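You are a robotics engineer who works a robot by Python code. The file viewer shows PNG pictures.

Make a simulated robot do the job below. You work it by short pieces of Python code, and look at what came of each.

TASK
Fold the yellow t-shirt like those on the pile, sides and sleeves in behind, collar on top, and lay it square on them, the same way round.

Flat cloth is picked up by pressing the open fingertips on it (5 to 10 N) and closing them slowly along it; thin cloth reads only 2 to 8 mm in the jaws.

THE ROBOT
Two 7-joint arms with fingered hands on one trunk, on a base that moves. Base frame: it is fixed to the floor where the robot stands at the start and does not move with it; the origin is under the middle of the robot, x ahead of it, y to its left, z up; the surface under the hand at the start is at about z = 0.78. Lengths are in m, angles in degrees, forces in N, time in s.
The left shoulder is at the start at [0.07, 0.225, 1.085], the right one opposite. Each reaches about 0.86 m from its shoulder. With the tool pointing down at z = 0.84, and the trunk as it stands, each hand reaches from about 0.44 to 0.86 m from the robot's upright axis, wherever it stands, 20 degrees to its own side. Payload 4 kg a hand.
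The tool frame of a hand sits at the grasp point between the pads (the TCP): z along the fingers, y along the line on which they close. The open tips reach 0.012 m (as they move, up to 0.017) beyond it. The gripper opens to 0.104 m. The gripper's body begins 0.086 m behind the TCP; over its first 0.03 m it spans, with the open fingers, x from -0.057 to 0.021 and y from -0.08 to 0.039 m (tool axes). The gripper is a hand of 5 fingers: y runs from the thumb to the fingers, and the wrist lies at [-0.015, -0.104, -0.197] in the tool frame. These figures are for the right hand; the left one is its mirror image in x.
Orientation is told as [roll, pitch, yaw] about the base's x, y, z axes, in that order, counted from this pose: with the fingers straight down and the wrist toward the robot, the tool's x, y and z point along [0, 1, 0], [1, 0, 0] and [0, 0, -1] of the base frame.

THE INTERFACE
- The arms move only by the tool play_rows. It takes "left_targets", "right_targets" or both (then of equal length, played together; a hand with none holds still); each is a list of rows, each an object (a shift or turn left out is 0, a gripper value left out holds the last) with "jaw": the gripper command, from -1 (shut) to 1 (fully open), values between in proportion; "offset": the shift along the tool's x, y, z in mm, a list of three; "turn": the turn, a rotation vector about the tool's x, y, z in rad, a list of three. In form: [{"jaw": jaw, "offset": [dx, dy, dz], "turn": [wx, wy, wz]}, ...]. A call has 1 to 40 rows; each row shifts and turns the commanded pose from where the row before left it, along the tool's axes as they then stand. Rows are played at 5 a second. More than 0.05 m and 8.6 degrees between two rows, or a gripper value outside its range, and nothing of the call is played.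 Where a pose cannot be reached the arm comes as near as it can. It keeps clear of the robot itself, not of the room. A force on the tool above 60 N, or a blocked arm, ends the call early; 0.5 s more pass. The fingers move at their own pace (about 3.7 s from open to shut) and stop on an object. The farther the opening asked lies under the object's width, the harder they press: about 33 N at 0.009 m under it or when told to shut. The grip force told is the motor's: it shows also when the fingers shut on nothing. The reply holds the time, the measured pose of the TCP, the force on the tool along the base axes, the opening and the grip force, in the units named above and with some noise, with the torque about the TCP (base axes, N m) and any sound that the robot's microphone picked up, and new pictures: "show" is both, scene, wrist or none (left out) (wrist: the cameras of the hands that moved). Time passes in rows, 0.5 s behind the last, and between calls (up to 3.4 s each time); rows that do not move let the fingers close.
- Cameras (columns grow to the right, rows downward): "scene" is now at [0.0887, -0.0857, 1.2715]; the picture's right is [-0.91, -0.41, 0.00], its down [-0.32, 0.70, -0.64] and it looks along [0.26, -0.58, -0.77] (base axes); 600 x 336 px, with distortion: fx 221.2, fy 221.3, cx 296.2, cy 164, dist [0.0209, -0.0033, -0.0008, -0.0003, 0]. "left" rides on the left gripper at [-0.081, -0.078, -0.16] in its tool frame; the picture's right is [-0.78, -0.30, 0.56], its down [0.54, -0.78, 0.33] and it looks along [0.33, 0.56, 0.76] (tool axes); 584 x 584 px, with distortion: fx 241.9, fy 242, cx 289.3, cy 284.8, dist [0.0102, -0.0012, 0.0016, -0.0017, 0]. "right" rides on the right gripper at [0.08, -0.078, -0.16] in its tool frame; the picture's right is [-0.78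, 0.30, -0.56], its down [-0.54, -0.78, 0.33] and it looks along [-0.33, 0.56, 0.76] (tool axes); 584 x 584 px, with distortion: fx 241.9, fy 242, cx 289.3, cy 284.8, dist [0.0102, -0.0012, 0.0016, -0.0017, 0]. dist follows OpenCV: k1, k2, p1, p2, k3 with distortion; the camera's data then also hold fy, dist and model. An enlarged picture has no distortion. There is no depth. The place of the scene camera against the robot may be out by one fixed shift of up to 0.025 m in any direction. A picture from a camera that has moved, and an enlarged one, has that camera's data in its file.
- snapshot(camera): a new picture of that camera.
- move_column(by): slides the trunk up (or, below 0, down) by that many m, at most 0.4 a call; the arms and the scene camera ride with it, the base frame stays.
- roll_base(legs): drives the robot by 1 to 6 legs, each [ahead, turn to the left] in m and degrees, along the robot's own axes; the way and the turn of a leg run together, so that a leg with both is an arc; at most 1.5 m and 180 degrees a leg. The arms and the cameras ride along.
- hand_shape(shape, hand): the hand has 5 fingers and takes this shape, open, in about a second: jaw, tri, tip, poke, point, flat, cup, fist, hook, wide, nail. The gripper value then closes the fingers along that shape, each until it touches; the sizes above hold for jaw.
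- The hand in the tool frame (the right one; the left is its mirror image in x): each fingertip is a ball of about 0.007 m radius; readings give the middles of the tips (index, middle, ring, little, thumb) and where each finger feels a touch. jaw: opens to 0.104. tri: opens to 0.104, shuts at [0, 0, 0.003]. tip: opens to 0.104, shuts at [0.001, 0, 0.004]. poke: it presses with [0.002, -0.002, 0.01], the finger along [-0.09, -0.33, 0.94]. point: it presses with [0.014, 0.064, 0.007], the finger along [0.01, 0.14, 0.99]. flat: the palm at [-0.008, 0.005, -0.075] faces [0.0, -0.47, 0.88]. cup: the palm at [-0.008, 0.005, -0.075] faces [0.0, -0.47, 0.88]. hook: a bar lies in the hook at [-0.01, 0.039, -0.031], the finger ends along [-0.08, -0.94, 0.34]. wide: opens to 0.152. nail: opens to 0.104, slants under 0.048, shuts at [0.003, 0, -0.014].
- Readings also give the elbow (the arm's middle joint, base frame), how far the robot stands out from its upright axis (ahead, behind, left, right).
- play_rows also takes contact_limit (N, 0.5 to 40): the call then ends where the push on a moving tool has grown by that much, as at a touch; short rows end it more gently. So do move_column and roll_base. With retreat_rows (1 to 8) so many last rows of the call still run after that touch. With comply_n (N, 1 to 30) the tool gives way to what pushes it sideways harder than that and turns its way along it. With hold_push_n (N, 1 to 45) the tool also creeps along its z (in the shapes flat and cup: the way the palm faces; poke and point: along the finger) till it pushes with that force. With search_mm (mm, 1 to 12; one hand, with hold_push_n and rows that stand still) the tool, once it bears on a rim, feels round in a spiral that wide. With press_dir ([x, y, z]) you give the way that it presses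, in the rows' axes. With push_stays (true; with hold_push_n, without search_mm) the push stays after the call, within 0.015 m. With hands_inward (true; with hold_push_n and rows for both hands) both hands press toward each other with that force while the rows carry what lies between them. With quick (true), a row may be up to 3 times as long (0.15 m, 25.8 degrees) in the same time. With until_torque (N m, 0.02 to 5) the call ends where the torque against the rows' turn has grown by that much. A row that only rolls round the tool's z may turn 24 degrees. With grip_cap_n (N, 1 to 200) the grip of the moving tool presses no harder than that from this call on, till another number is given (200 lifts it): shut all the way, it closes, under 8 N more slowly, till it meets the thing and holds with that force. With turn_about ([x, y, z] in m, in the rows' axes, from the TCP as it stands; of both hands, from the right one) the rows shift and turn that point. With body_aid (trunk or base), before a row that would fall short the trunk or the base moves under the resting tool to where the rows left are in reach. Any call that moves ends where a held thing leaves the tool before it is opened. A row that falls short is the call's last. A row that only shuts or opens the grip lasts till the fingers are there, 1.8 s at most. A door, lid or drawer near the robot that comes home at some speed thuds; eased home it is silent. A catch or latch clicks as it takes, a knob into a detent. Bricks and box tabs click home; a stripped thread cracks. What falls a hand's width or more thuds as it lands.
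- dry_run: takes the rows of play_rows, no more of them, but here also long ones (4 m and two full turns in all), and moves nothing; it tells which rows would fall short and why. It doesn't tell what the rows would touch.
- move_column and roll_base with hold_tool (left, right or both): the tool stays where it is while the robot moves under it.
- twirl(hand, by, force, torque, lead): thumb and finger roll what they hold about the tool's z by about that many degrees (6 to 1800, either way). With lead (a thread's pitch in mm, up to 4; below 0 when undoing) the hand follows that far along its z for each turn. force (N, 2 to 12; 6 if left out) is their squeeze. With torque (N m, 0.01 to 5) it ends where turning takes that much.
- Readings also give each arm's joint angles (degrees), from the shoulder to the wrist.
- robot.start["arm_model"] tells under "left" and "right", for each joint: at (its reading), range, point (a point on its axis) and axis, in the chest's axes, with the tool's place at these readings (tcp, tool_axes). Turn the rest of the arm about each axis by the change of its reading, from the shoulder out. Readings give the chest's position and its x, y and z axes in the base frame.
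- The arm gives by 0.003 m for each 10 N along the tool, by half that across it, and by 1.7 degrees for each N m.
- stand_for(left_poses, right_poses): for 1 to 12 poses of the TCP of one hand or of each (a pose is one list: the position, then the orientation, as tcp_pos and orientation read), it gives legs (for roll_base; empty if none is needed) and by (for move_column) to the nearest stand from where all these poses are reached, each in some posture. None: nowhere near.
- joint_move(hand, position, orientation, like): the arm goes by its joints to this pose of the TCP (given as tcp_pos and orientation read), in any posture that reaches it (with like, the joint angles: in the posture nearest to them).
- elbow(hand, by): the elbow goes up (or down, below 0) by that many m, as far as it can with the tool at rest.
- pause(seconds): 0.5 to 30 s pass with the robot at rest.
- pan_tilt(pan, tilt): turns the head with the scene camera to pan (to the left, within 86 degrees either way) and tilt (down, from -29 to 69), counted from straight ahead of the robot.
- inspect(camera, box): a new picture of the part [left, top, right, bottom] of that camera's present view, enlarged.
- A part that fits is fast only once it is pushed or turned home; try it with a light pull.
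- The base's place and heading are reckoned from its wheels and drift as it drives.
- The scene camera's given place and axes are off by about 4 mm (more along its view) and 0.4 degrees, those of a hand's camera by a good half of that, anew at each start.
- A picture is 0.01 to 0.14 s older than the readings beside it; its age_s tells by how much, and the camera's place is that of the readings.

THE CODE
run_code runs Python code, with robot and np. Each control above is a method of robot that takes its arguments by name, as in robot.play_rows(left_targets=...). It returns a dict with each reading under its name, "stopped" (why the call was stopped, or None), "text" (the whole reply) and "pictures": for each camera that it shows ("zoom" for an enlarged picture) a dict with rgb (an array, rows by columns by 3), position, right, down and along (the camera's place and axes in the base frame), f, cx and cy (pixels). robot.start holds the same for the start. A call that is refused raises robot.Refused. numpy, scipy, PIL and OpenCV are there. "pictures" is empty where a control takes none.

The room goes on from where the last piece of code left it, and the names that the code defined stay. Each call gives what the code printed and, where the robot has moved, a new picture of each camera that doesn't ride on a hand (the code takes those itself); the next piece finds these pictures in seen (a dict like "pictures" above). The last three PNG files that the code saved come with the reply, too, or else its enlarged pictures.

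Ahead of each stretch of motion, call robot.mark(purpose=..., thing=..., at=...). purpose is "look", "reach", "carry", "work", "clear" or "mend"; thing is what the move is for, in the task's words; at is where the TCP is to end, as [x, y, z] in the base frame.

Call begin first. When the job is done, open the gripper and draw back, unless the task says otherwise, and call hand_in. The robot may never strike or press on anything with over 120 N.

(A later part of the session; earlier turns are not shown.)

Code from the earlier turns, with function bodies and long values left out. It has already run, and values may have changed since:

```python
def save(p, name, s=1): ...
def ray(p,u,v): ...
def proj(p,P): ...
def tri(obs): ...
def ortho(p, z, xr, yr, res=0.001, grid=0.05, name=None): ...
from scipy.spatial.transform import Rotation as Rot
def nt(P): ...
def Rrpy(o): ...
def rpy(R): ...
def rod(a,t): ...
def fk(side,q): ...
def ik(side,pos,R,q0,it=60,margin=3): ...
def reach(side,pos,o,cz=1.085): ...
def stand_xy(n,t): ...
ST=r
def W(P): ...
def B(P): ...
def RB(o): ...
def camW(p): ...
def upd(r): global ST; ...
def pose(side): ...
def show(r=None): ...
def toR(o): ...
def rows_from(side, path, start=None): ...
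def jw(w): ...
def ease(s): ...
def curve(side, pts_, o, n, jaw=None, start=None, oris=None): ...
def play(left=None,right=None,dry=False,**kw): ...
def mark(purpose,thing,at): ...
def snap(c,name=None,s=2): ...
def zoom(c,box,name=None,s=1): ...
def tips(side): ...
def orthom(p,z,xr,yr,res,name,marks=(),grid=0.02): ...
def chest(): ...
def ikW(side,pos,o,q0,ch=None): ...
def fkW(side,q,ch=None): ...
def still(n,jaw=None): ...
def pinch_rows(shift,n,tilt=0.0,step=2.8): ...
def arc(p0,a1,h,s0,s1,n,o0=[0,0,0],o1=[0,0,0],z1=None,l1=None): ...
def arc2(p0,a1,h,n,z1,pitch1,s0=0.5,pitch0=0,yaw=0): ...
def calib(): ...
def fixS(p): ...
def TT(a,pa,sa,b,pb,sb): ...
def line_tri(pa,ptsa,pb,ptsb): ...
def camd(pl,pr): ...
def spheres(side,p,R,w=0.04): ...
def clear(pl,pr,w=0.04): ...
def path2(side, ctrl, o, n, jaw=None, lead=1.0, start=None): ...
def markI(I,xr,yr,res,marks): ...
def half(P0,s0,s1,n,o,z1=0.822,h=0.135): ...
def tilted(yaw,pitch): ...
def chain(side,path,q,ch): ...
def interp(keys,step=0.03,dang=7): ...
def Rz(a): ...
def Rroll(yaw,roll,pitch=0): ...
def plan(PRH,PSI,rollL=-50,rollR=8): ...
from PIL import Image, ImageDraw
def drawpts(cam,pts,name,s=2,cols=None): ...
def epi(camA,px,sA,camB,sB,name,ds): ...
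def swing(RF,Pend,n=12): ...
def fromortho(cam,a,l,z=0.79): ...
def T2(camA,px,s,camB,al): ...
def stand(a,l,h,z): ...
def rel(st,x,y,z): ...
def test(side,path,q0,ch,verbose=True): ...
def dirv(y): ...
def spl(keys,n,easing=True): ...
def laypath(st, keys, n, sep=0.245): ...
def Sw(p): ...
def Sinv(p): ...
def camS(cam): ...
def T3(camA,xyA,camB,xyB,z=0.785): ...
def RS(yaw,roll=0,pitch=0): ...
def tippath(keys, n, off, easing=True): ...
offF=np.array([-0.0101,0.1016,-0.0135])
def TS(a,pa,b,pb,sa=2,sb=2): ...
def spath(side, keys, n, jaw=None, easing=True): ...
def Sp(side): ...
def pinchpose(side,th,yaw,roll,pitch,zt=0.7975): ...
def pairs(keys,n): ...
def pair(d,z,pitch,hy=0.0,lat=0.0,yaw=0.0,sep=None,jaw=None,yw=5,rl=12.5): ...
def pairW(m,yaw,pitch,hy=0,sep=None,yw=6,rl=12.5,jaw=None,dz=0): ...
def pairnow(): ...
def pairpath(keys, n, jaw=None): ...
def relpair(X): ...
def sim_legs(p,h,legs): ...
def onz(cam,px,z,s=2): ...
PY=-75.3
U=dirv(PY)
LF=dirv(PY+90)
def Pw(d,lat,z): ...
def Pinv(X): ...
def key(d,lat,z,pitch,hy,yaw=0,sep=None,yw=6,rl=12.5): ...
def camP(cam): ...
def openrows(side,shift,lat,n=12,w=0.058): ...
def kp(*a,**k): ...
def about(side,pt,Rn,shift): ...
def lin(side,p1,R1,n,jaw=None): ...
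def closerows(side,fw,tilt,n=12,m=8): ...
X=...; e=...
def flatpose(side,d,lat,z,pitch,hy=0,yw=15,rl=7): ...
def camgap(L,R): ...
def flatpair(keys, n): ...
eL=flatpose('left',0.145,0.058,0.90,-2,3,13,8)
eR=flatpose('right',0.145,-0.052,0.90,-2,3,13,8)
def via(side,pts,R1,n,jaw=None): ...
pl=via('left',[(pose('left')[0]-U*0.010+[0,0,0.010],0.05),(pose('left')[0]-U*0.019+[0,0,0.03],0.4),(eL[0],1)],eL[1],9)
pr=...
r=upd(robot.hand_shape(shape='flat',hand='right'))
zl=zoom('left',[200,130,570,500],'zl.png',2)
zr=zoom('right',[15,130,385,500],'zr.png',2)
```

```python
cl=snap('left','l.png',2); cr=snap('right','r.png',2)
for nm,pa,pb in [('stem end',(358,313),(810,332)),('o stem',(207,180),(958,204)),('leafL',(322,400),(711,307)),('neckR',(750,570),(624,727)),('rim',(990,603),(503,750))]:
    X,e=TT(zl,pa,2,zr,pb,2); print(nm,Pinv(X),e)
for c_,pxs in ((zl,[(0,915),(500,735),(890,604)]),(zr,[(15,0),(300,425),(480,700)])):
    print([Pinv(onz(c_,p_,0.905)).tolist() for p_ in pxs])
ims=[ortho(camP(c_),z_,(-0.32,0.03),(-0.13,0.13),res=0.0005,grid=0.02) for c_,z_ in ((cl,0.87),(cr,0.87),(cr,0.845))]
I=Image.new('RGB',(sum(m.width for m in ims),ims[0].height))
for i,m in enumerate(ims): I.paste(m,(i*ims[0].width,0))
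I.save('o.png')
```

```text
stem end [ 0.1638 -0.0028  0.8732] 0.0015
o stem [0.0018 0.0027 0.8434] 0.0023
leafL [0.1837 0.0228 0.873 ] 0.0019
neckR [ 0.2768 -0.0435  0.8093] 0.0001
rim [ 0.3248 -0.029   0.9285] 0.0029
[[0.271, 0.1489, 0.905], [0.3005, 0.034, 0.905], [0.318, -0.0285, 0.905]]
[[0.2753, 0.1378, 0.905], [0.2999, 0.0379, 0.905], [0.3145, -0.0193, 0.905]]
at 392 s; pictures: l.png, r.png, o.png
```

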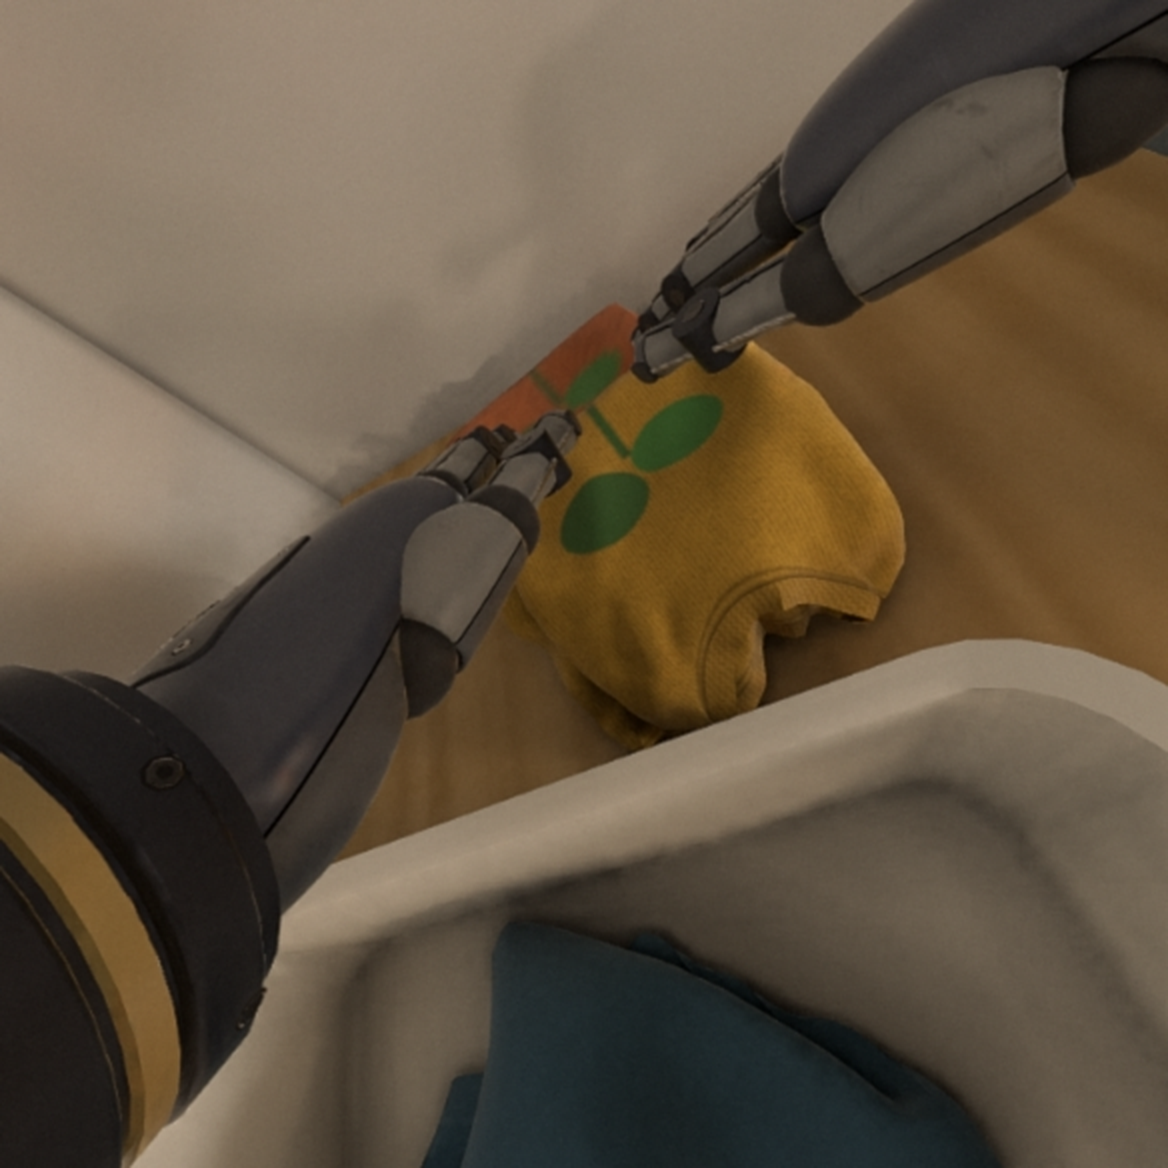

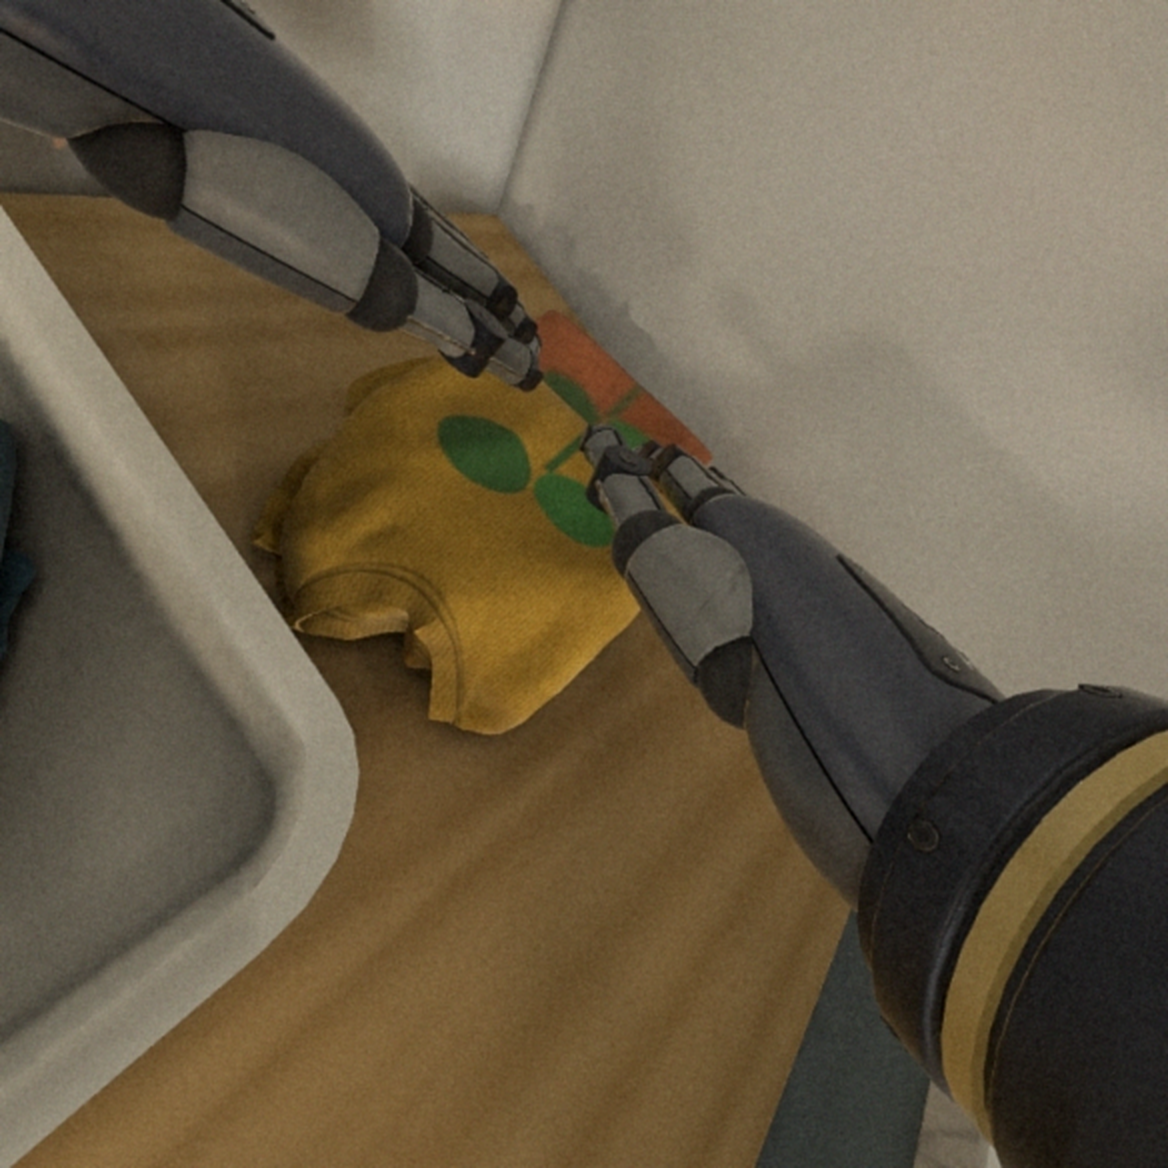

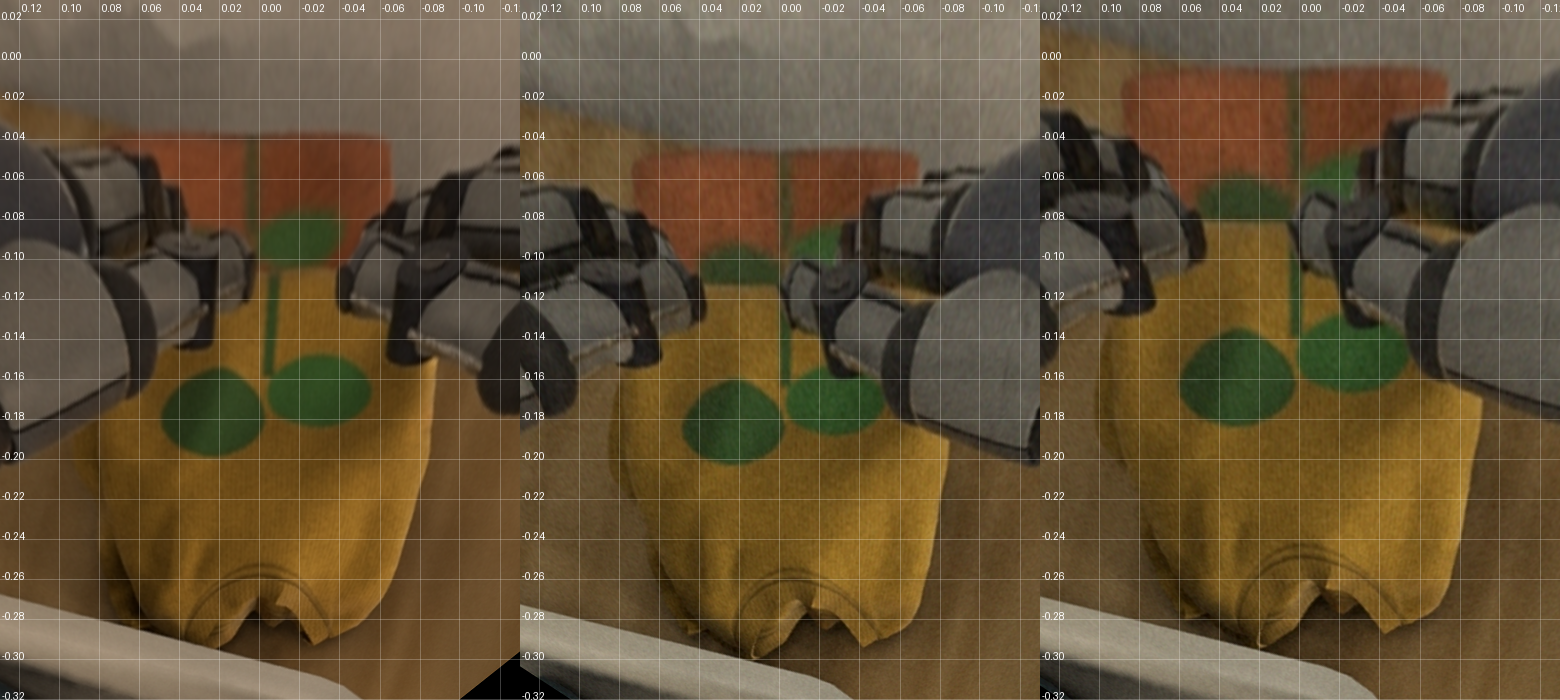

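```python
def shiftpath(side,v,n): 
    p,R=pose(side); return lin(side,p+np.array(v),R,n)
pl=shiftpath('left',U*(-0.001)-LF*0.002+[0,0,-0.034],6); pr=shiftpath('right',U*0.005+[0,0,-0.028],6)
print(camgap(pl,pr))
mark('mend','yellow t-shirt',pl[-1][0])
r=play(pl,pr); assert r['stopped'] is None
def pdir():
    v=(pose('left')[1].T@[0,0,-1]+pose('right')[1].T@[0,0,-1]); v[0]=0; return [float(x) for x in v/np.linalg.norm(v)]
print(pdir())
try:
    r=upd(robot.play_rows(left_targets=still(7),right_targets=still(7),hold_push_n=4,press_dir=pdir())); show(r); print(r['left_mean force'],r['right_mean force'])
except robot.Refused as e: print('refused',e)
for s in ('left','right'): print(ST[s+'_fingertips']); print(np.array([Pinv(t) for t in tips(s)]))
zl=zoom('left',[200,90,570,460],'zl.png',2); zr=zoom('right',[15,90,385,460],'zr.png',2)
zs=fixS(zoom('scene',[215,75,335,150],'z.png',2))
```

```text
[0.058 0.058 0.058 0.057 0.057 0.057]
t 394.2 stopped None
left pos [ 0.6744 -0.6264  0.8505] rpy [ -8.   -2.  -85.3] F [-1.7 -0.6 -0.6] w 0.0959 gf 0.1 q [109.9, 30.7, -146.8, 72.8, -25.3, 18.1, 155.0] elb [ 0.655 -0.256  1.208]
right pos [ 0.5514 -0.6661  0.8568] rpy [  8.3  -1.9 -59.4] F [-1.  -0.3  0.7] w 0.0959 gf 0.0 q [78.5, 3.5, -86.7, 68.5, 44.3, -66.0, 74.4] elb [ 0.147 -0.596  1.06 ]
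stops so far: 1
[0.0, -0.03437423203326877, 0.9994090314641563]
t 396.2 stopped None
left pos [ 0.6731 -0.6272  0.8397] rpy [ -8.   -2.2 -85.3] F [ 0.2 -0.4  1.6] w 0.0959 gf 0.0 q [108.4, 30.5, -146.3, 72.3, -25.2, 17.1, 154.4] elb [ 0.656 -0.259  1.201]
right pos [ 0.5518 -0.6656  0.8503] rpy [  8.3  -2.  -59.4] F [-1.4 -0.8  0.8] w 0.0959 gf 0.0 q [77.8, 3.3, -86.9, 68.1, 43.6, -65.5, 74.5] elb [ 0.147 -0.595  1.057]
stops so far: 1
[-0.3, 0.2, 0.18] [-1.17, 0.08, 0.65]
[[-0.0121, 0.0955, -0.0248], [0.0095, 0.1057, -0.0197], [0.0332, 0.098, -0.0241], [0.0556, 0.076, -0.0362], [-0.041, 0.0572, -0.0467]]
[[0.1561 0.0351 0.8696]
 [0.1422 0.0536 0.8619]
 [0.1456 0.0787 0.8627]
 [0.1635 0.1061 0.8707]
 [0.1992 0.0167 0.8938]]
[[0.0114, 0.0957, -0.0246], [-0.0114, 0.1063, -0.0185], [-0.0331, 0.0986, -0.0233], [-0.0545, 0.0754, -0.0353], [0.0414, 0.0552, -0.0469]]
[[ 0.1522 -0.0338  0.8796]
 [ 0.1358 -0.0516  0.8707]
 [ 0.1372 -0.0751  0.872 ]
 [ 0.1535 -0.1035  0.88  ]
 [ 0.1993 -0.0196  0.9046]]
at 396 s; pictures: scene, zl.png, zr.png, z.png
```

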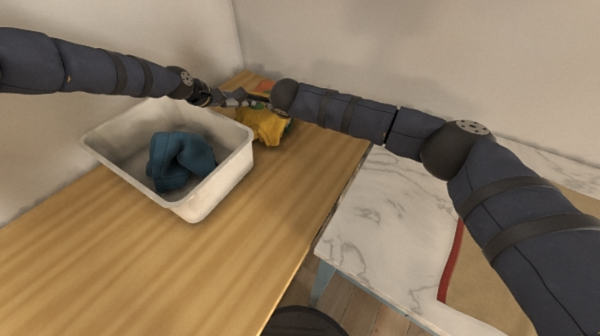

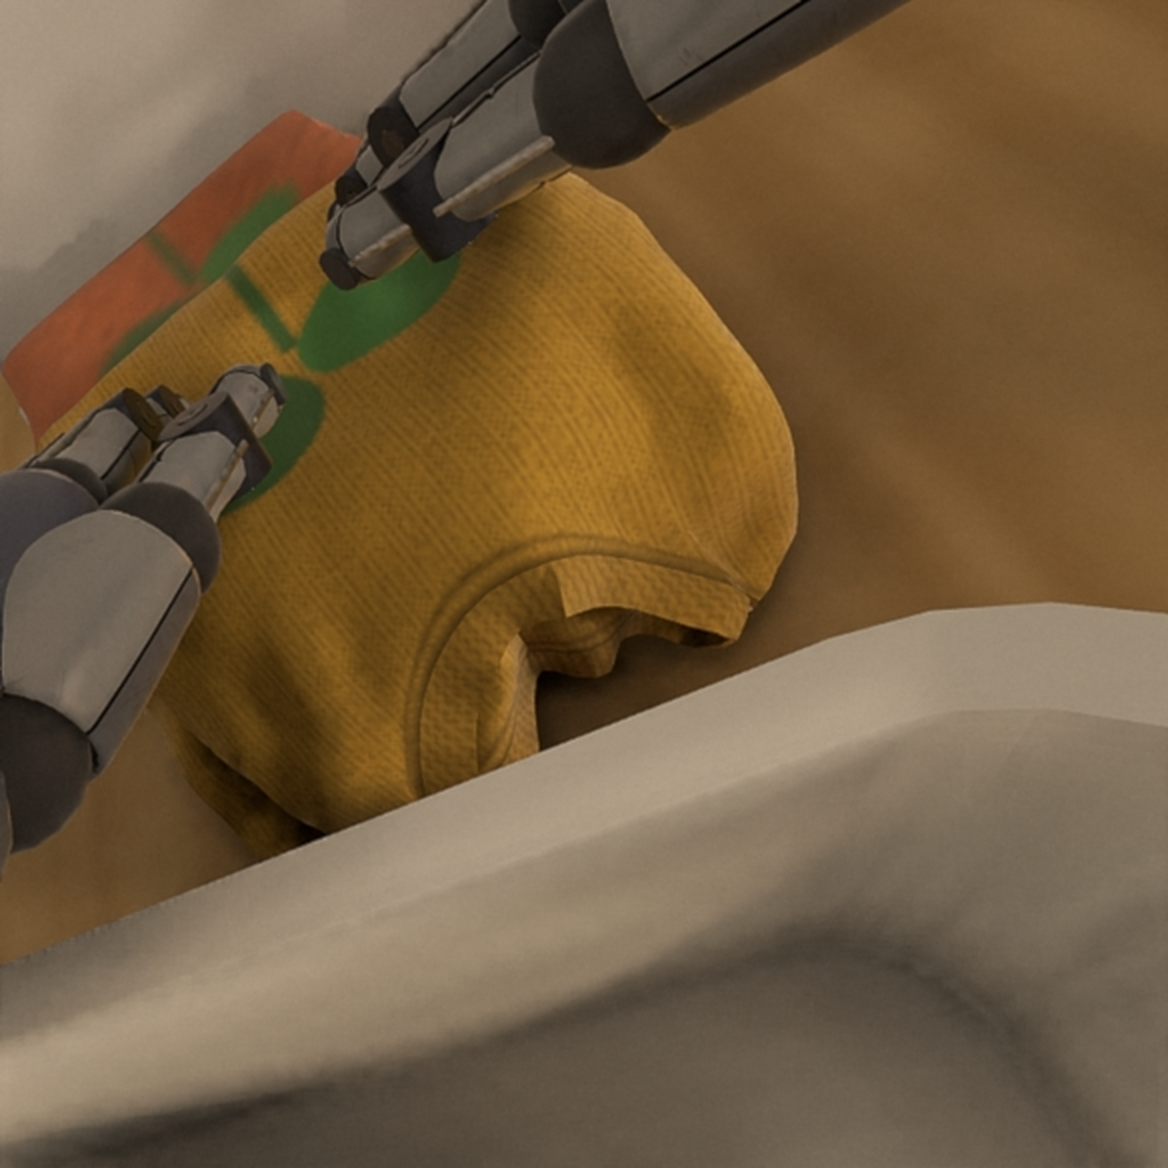

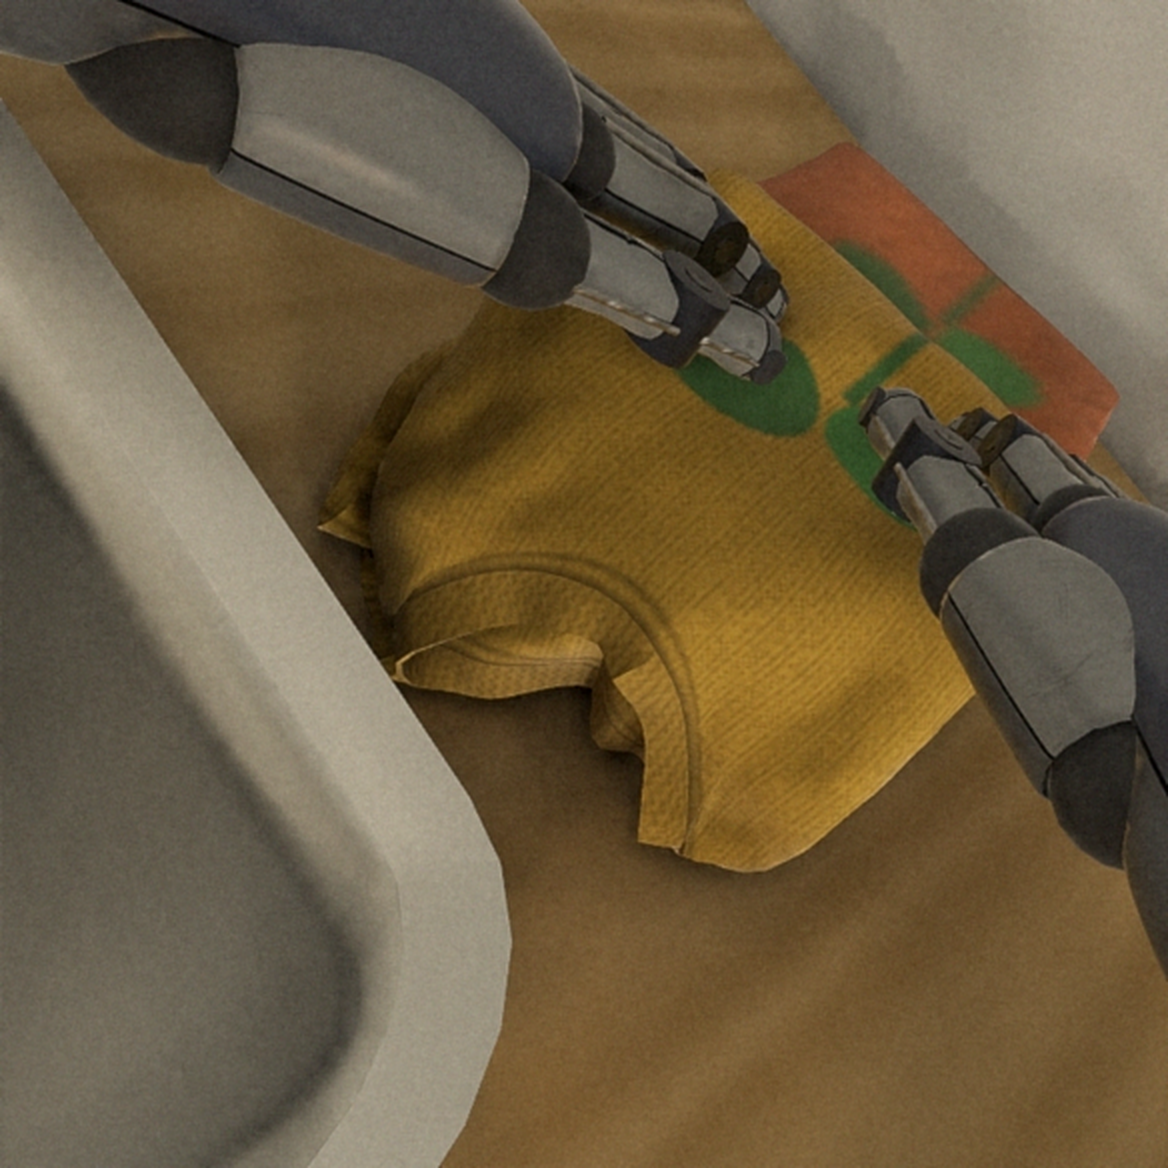

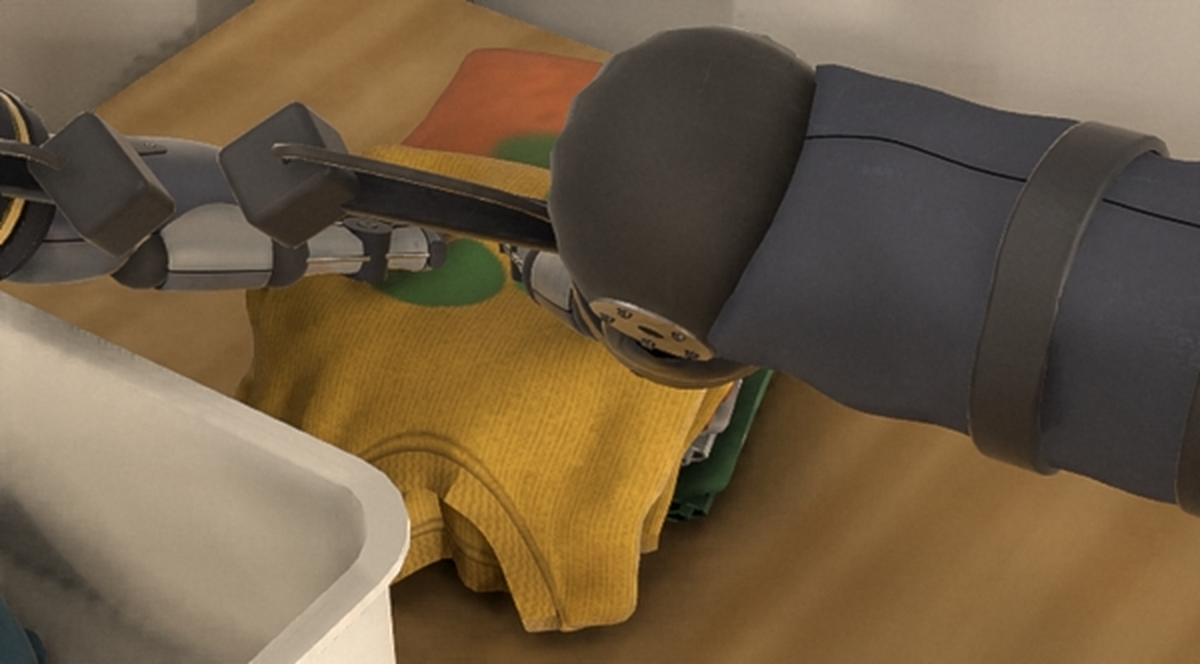

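```python
def rowsW(side,vs):
    R=pose(side)[1]; return [{'offset':[float(x) for x in R.T@np.array(v)*1000]} for v in vs]
Z=np.array([0,0,1.0]); zl0,zr0,zs0=zl,zr,zs
r=upd(robot.play_rows(left_targets=rowsW('left',[Z*0]*7),right_targets=rowsW('right',[-Z*0.002]*3+[Z*0]*4),hold_push_n=4,press_dir=pdir())); show(r)
for s in ('left','right'): print(np.array([Pinv(t) for t in tips(s)])[:3].tolist())
zs1=fixS(zoom('scene',[215,75,335,150],'z0.png',2))
mark('mend','yellow t-shirt',pose('left')[0]+U*0.025)
vs=[U*x for x in (0.002,0.003,0.004,0.004,0.004,0.004,0.003,0.001)]
r=upd(robot.play_rows(left_targets=rowsW('left',vs),right_targets=rowsW('right',vs),hold_push_n=4,press_dir=pdir())); show(r)
for s in ('left','right'): print(np.array([Pinv(t) for t in tips(s)])[:3].tolist())
zl=zoom('left',[200,90,570,460],'zl.png',2); zr=zoom('right',[15,90,385,460],'zr.png',2)
zs=fixS(zoom('scene',[215,75,335,150],'z.png',2))
```

```text
t 398.1 stopped None
left pos [ 0.6719 -0.6268  0.8346] rpy [ -8.   -2.2 -85.3] F [ 0.5 -0.6  1.7] w 0.0959 gf 0.0 q [107.8, 30.5, -146.2, 72.4, -25.2, 16.5, 154.2] elb [ 0.656 -0.259  1.198]
right pos [ 0.5522 -0.6654  0.8408] rpy [  8.3  -2.1 -59.4] F [-1.1  0.6  0.5] w 0.0959 gf 0.0 q [76.9, 3.1, -87.3, 67.5, 42.7, -64.7, 74.9] elb [ 0.149 -0.593  1.051]
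stops so far: 1
[[0.1568, 0.0341, 0.8645], [0.1384, 0.0534, 0.8625], [0.1463, 0.0777, 0.8576]]
[[0.1524, -0.0334, 0.8703], [0.1367, -0.0501, 0.863], [0.1374, -0.0747, 0.8627]]
t 400.4 stopped None
left pos [ 0.6772 -0.6499  0.8329] rpy [ -7.8  -2.7 -85.4] F [-1.2  2.3  3.2] w 0.0 gf 0.1 q [103.8, 27.9, -143.1, 64.6, -24.1, 19.7, 152.5] elb [ 0.649 -0.276  1.181]
right pos [ 0.5595 -0.6872  0.8355] rpy [  8.2  -2.4 -59.4] F [-1.8  2.3  1.6] w 0.0959 gf 0.1 q [76.5, 1.2, -86.6, 60.3, 43.6, -61.1, 70.5] elb [ 0.157 -0.587  1.049]
stops so far: 1
[[0.1329, 0.0332, 0.8628], [0.1189, 0.0527, 0.8562], [0.1241, 0.0764, 0.8569]]
[[0.1297, -0.0318, 0.8655], [0.1139, -0.0486, 0.8583], [0.1162, -0.0738, 0.8586]]
at 404 s; pictures: scene, zl.png, zr.png, z.png
```

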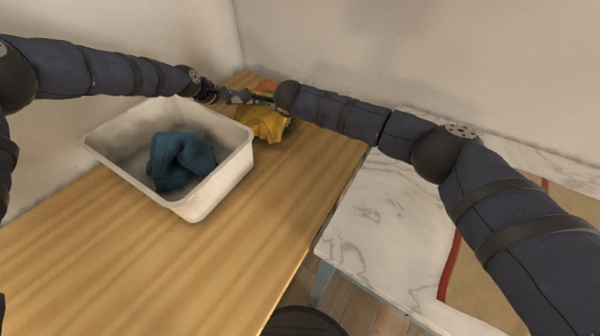

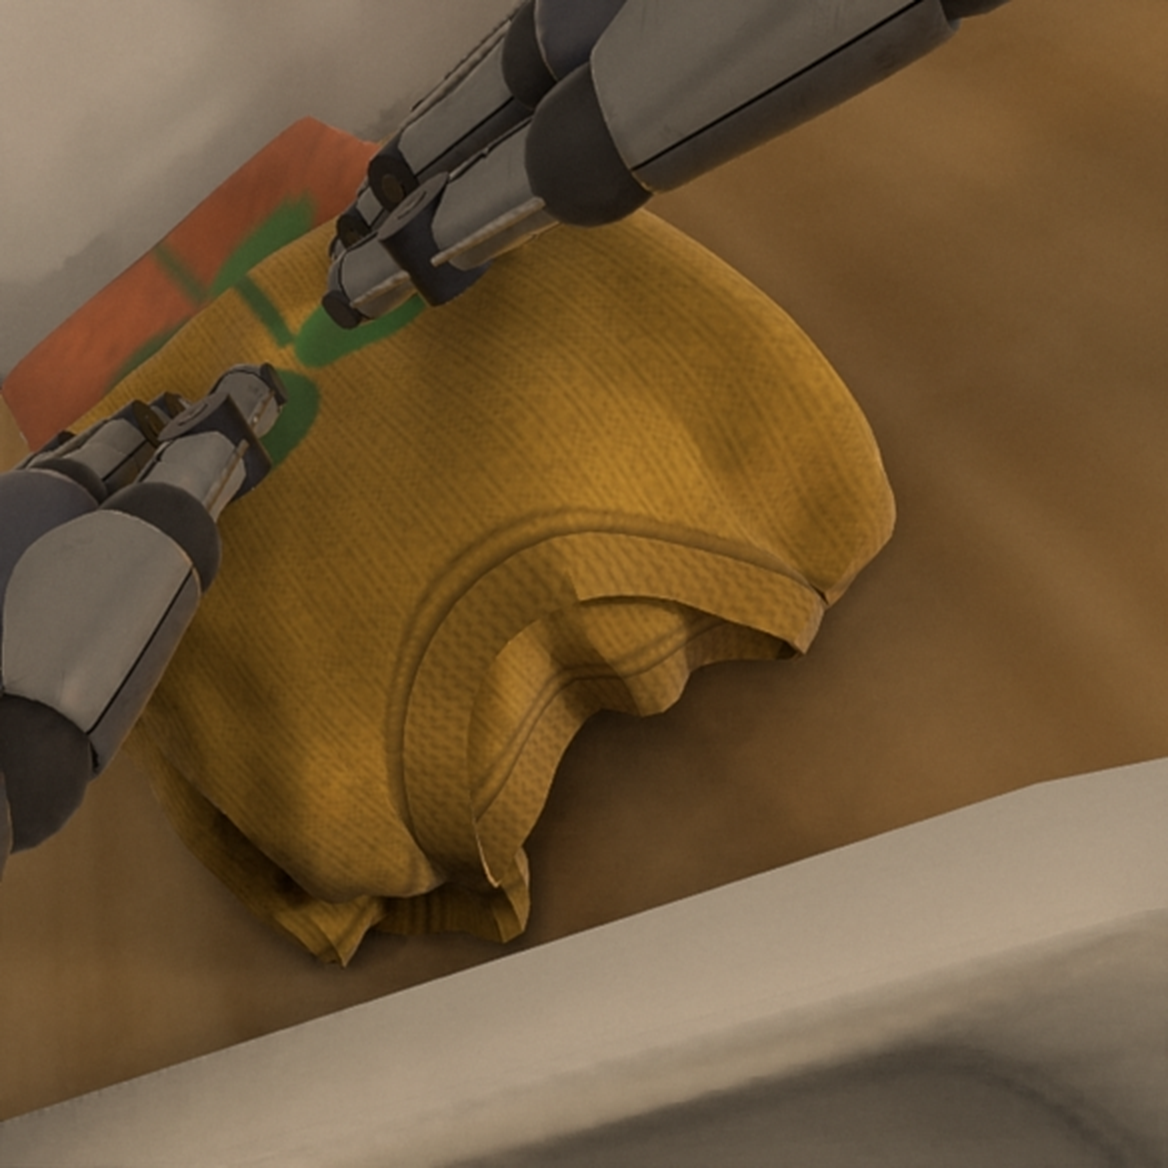

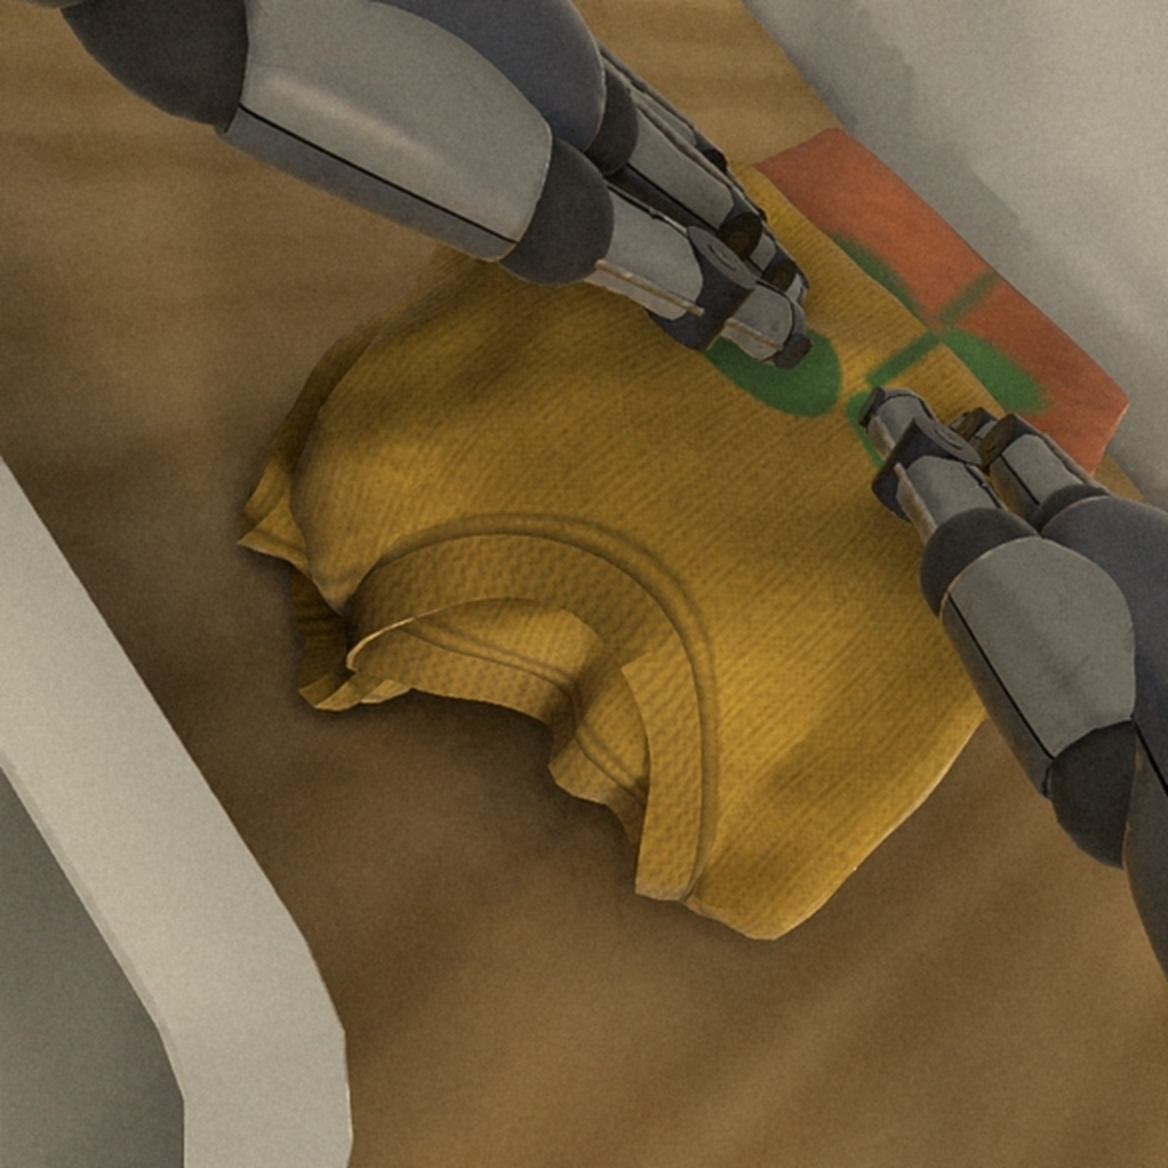

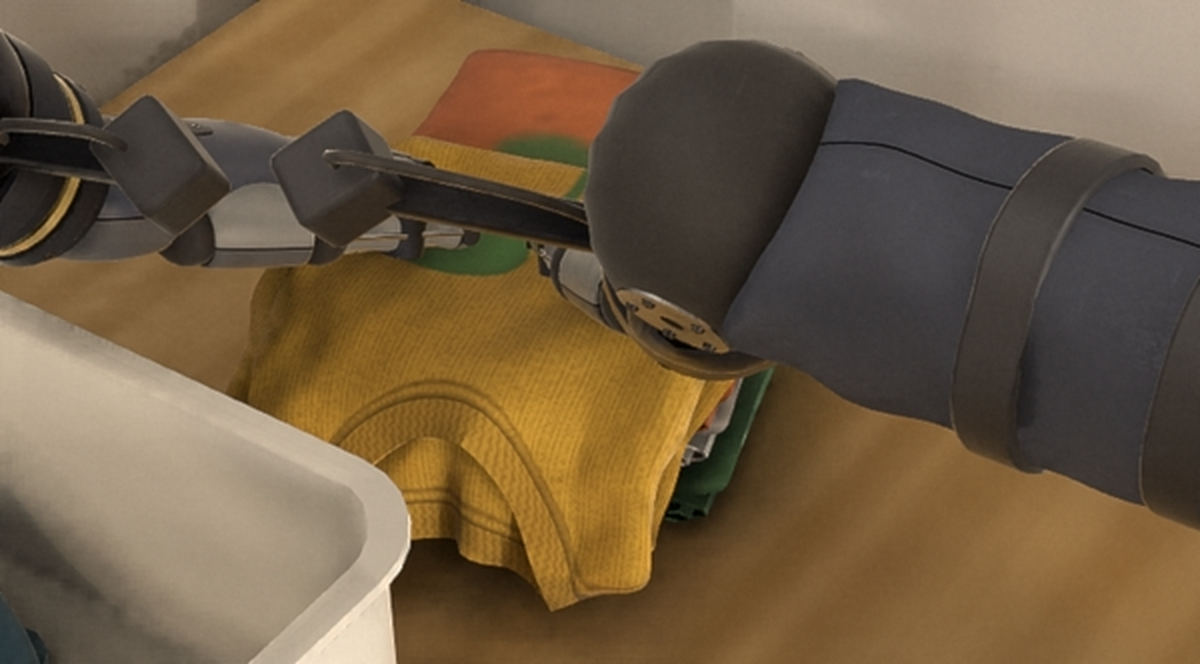

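```python
for nm,pa,pb in [('hem corner L',(343,965),(240,543)),('hem tab L',(510,940),(310,705)),('stem end',(290,340),(866,380)),('stem fold',(238,282),(932,335)),('neckR',(805,653),(637,893)),('neckL',(493,885),(349,662)),('shR',(890,535),(775,938))]:
    X,e=TT(zl,pa,2,zr,pb,2); print(nm,Pinv(X),e,'in old right',np.round(proj(zr0,X[None])*2),'scene',np.round(proj(zs,X[None])*2))
for nm,pa,pb in [('old stem end',(292,347),(848,398)),('old stem fold',(232,268),(925,337)),('old neckR',(738,638),(640,845))]:
    X,e=TT(zl0,pa,2,zr0,pb,2); print(nm,Pinv(X),e)
def crop(p,box,s): 
    return Image.fromarray(p['rgb'].astype(np.uint8)).crop(box).resize(((box[2]-box[0])*s,(box[3]-box[1])*s),Image.BICUBIC)
ims=[crop(p,(290,160,410,320),4) for p in (zs0,zs1,zs)]
I=Image.new('RGB',(sum(m.width for m in ims),ims[0].height))
for i,m in enumerate(ims): I.paste(m,(i*ims[0].width,0))
I.save('m.png')
_=zoom('scene',[262,108,310,145],'z.png',2)
```

```text
hem corner L [0.2572 0.0886 0.7788] 0.001 in old right [[327. 520.]] scene [[198. 547.]]
hem tab L [0.2739 0.0461 0.769 ] 0.0007 in old right [[389. 663.]] scene [[283. 619.]]
stem end [ 0.1553 -0.0052  0.8774] 0.0017 in old right [[881. 372.]] scene [[496. 223.]]
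stem fold [ 0.1165 -0.0065  0.8753] 0.0021 in old right [[939. 331.]] scene [[539. 170.]]
neckR [ 0.2682 -0.0483  0.8131] 0.0001 in old right [[679. 824.]] scene [[505. 582.]]
neckL [0.2676 0.0381 0.8005] 0.0003 in old right [[428. 623.]] scene [[293. 553.]]
shR [ 0.2556 -0.0818  0.8097] 0.0013 in old right [[795. 871.]] scene [[606. 585.]]
old stem end [ 0.1694 -0.0038  0.8759] 0.0013
old stem fold [ 0.1332 -0.0059  0.8829] 0.0015
old neckR [ 0.2763 -0.0441  0.8067] 0.0005
at 407 s; pictures: m.png, z.png
```

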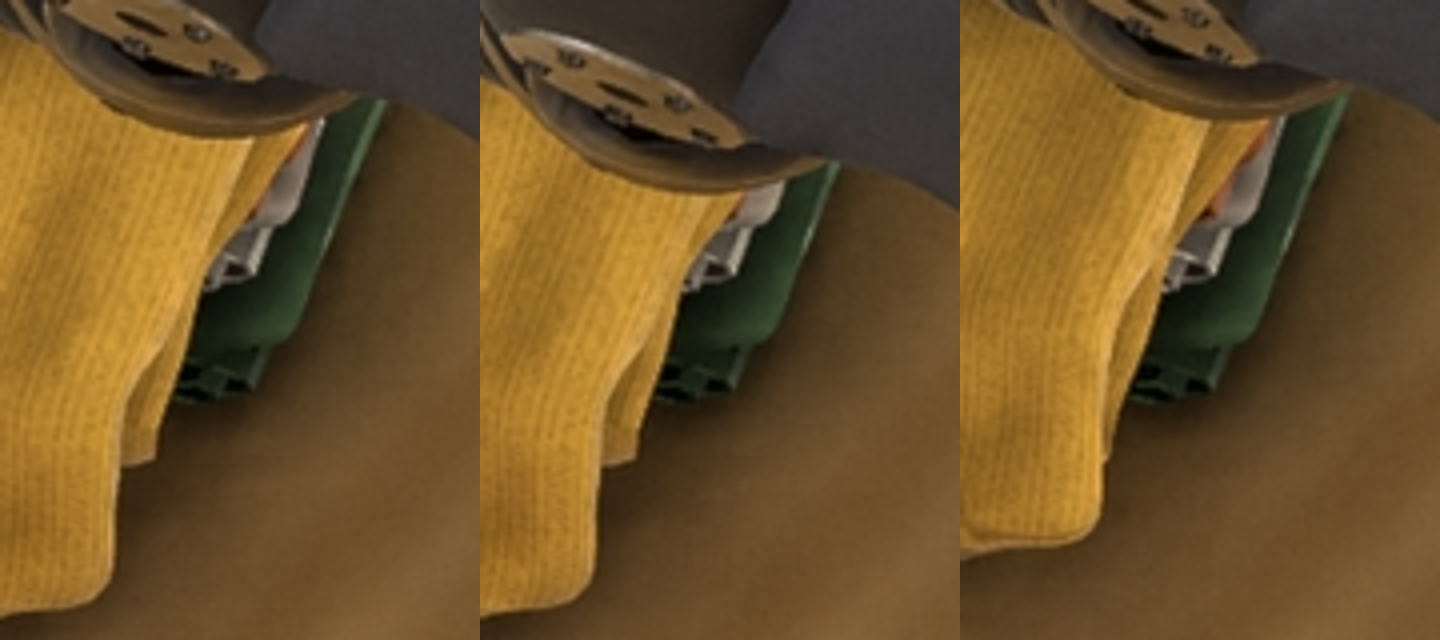

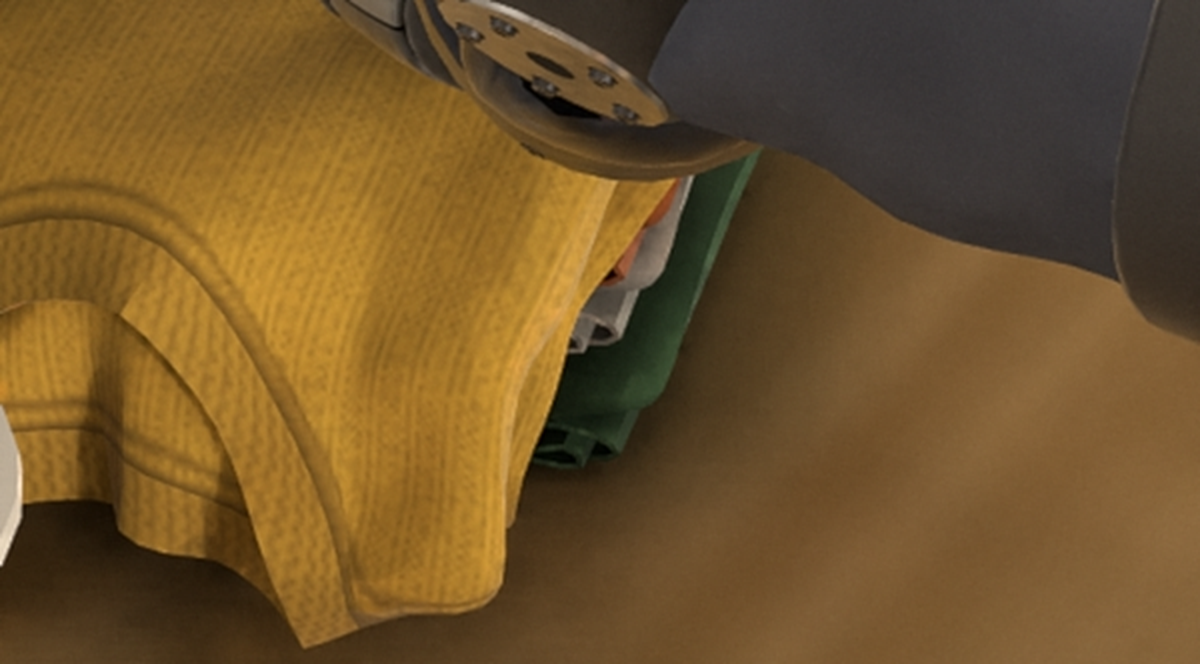

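```python
zl0,zr0,zs0=zl,zr,zs
mark('mend','yellow t-shirt',pose('left')[0]+U*0.016)
vs=[U*x for x in (0,0,0,0,0,0,0.002,0.003,0.004,0.004,0.003,0.001)]
r=upd(robot.play_rows(left_targets=rowsW('left',vs),right_targets=rowsW('right',vs),hold_push_n=8,press_dir=pdir())); show(r)
for s in ('left','right'): print(np.array([Pinv(t) for t in tips(s)]).tolist())
zl=zoom('left',[200,90,570,460],'zl.png',2); zr=zoom('right',[15,90,385,460],'zr.png',2)
zs=fixS(zoom('scene',[215,75,335,150],'z.png',2))
```

```text
t 409.9 stopped None
left pos [ 0.6805 -0.6667  0.8301] rpy [ -7.6  -3.9 -85.4] F [-2.   5.3  8.2] w 0.0 gf 0.1 q [100.6, 26.2, -140.5, 59.2, -23.3, 21.0, 150.7] elb [ 0.644 -0.287  1.166]
right pos [ 0.5657 -0.7031  0.8296] rpy [  8.1  -3.6 -59.2] F [-1.4  2.8  6.9] w 0.0959 gf 0.0 q [75.8, -0.5, -86.2, 54.9, 43.2, -57.7, 67.7] elb [ 0.166 -0.581  1.046]
stops so far: 1
[[0.1156, 0.0325, 0.8627], [0.102, 0.0505, 0.855], [0.107, 0.0743, 0.8562], [0.1243, 0.1031, 0.8637], [0.1608, 0.0137, 0.8856]]
[[0.1134, -0.0297, 0.8615], [0.0974, -0.0464, 0.8546], [0.0983, -0.0707, 0.855], [0.1144, -0.0995, 0.8615], [0.1612, -0.0159, 0.8852]]
at 410 s; pictures: scene, zl.png, zr.png, z.png
```

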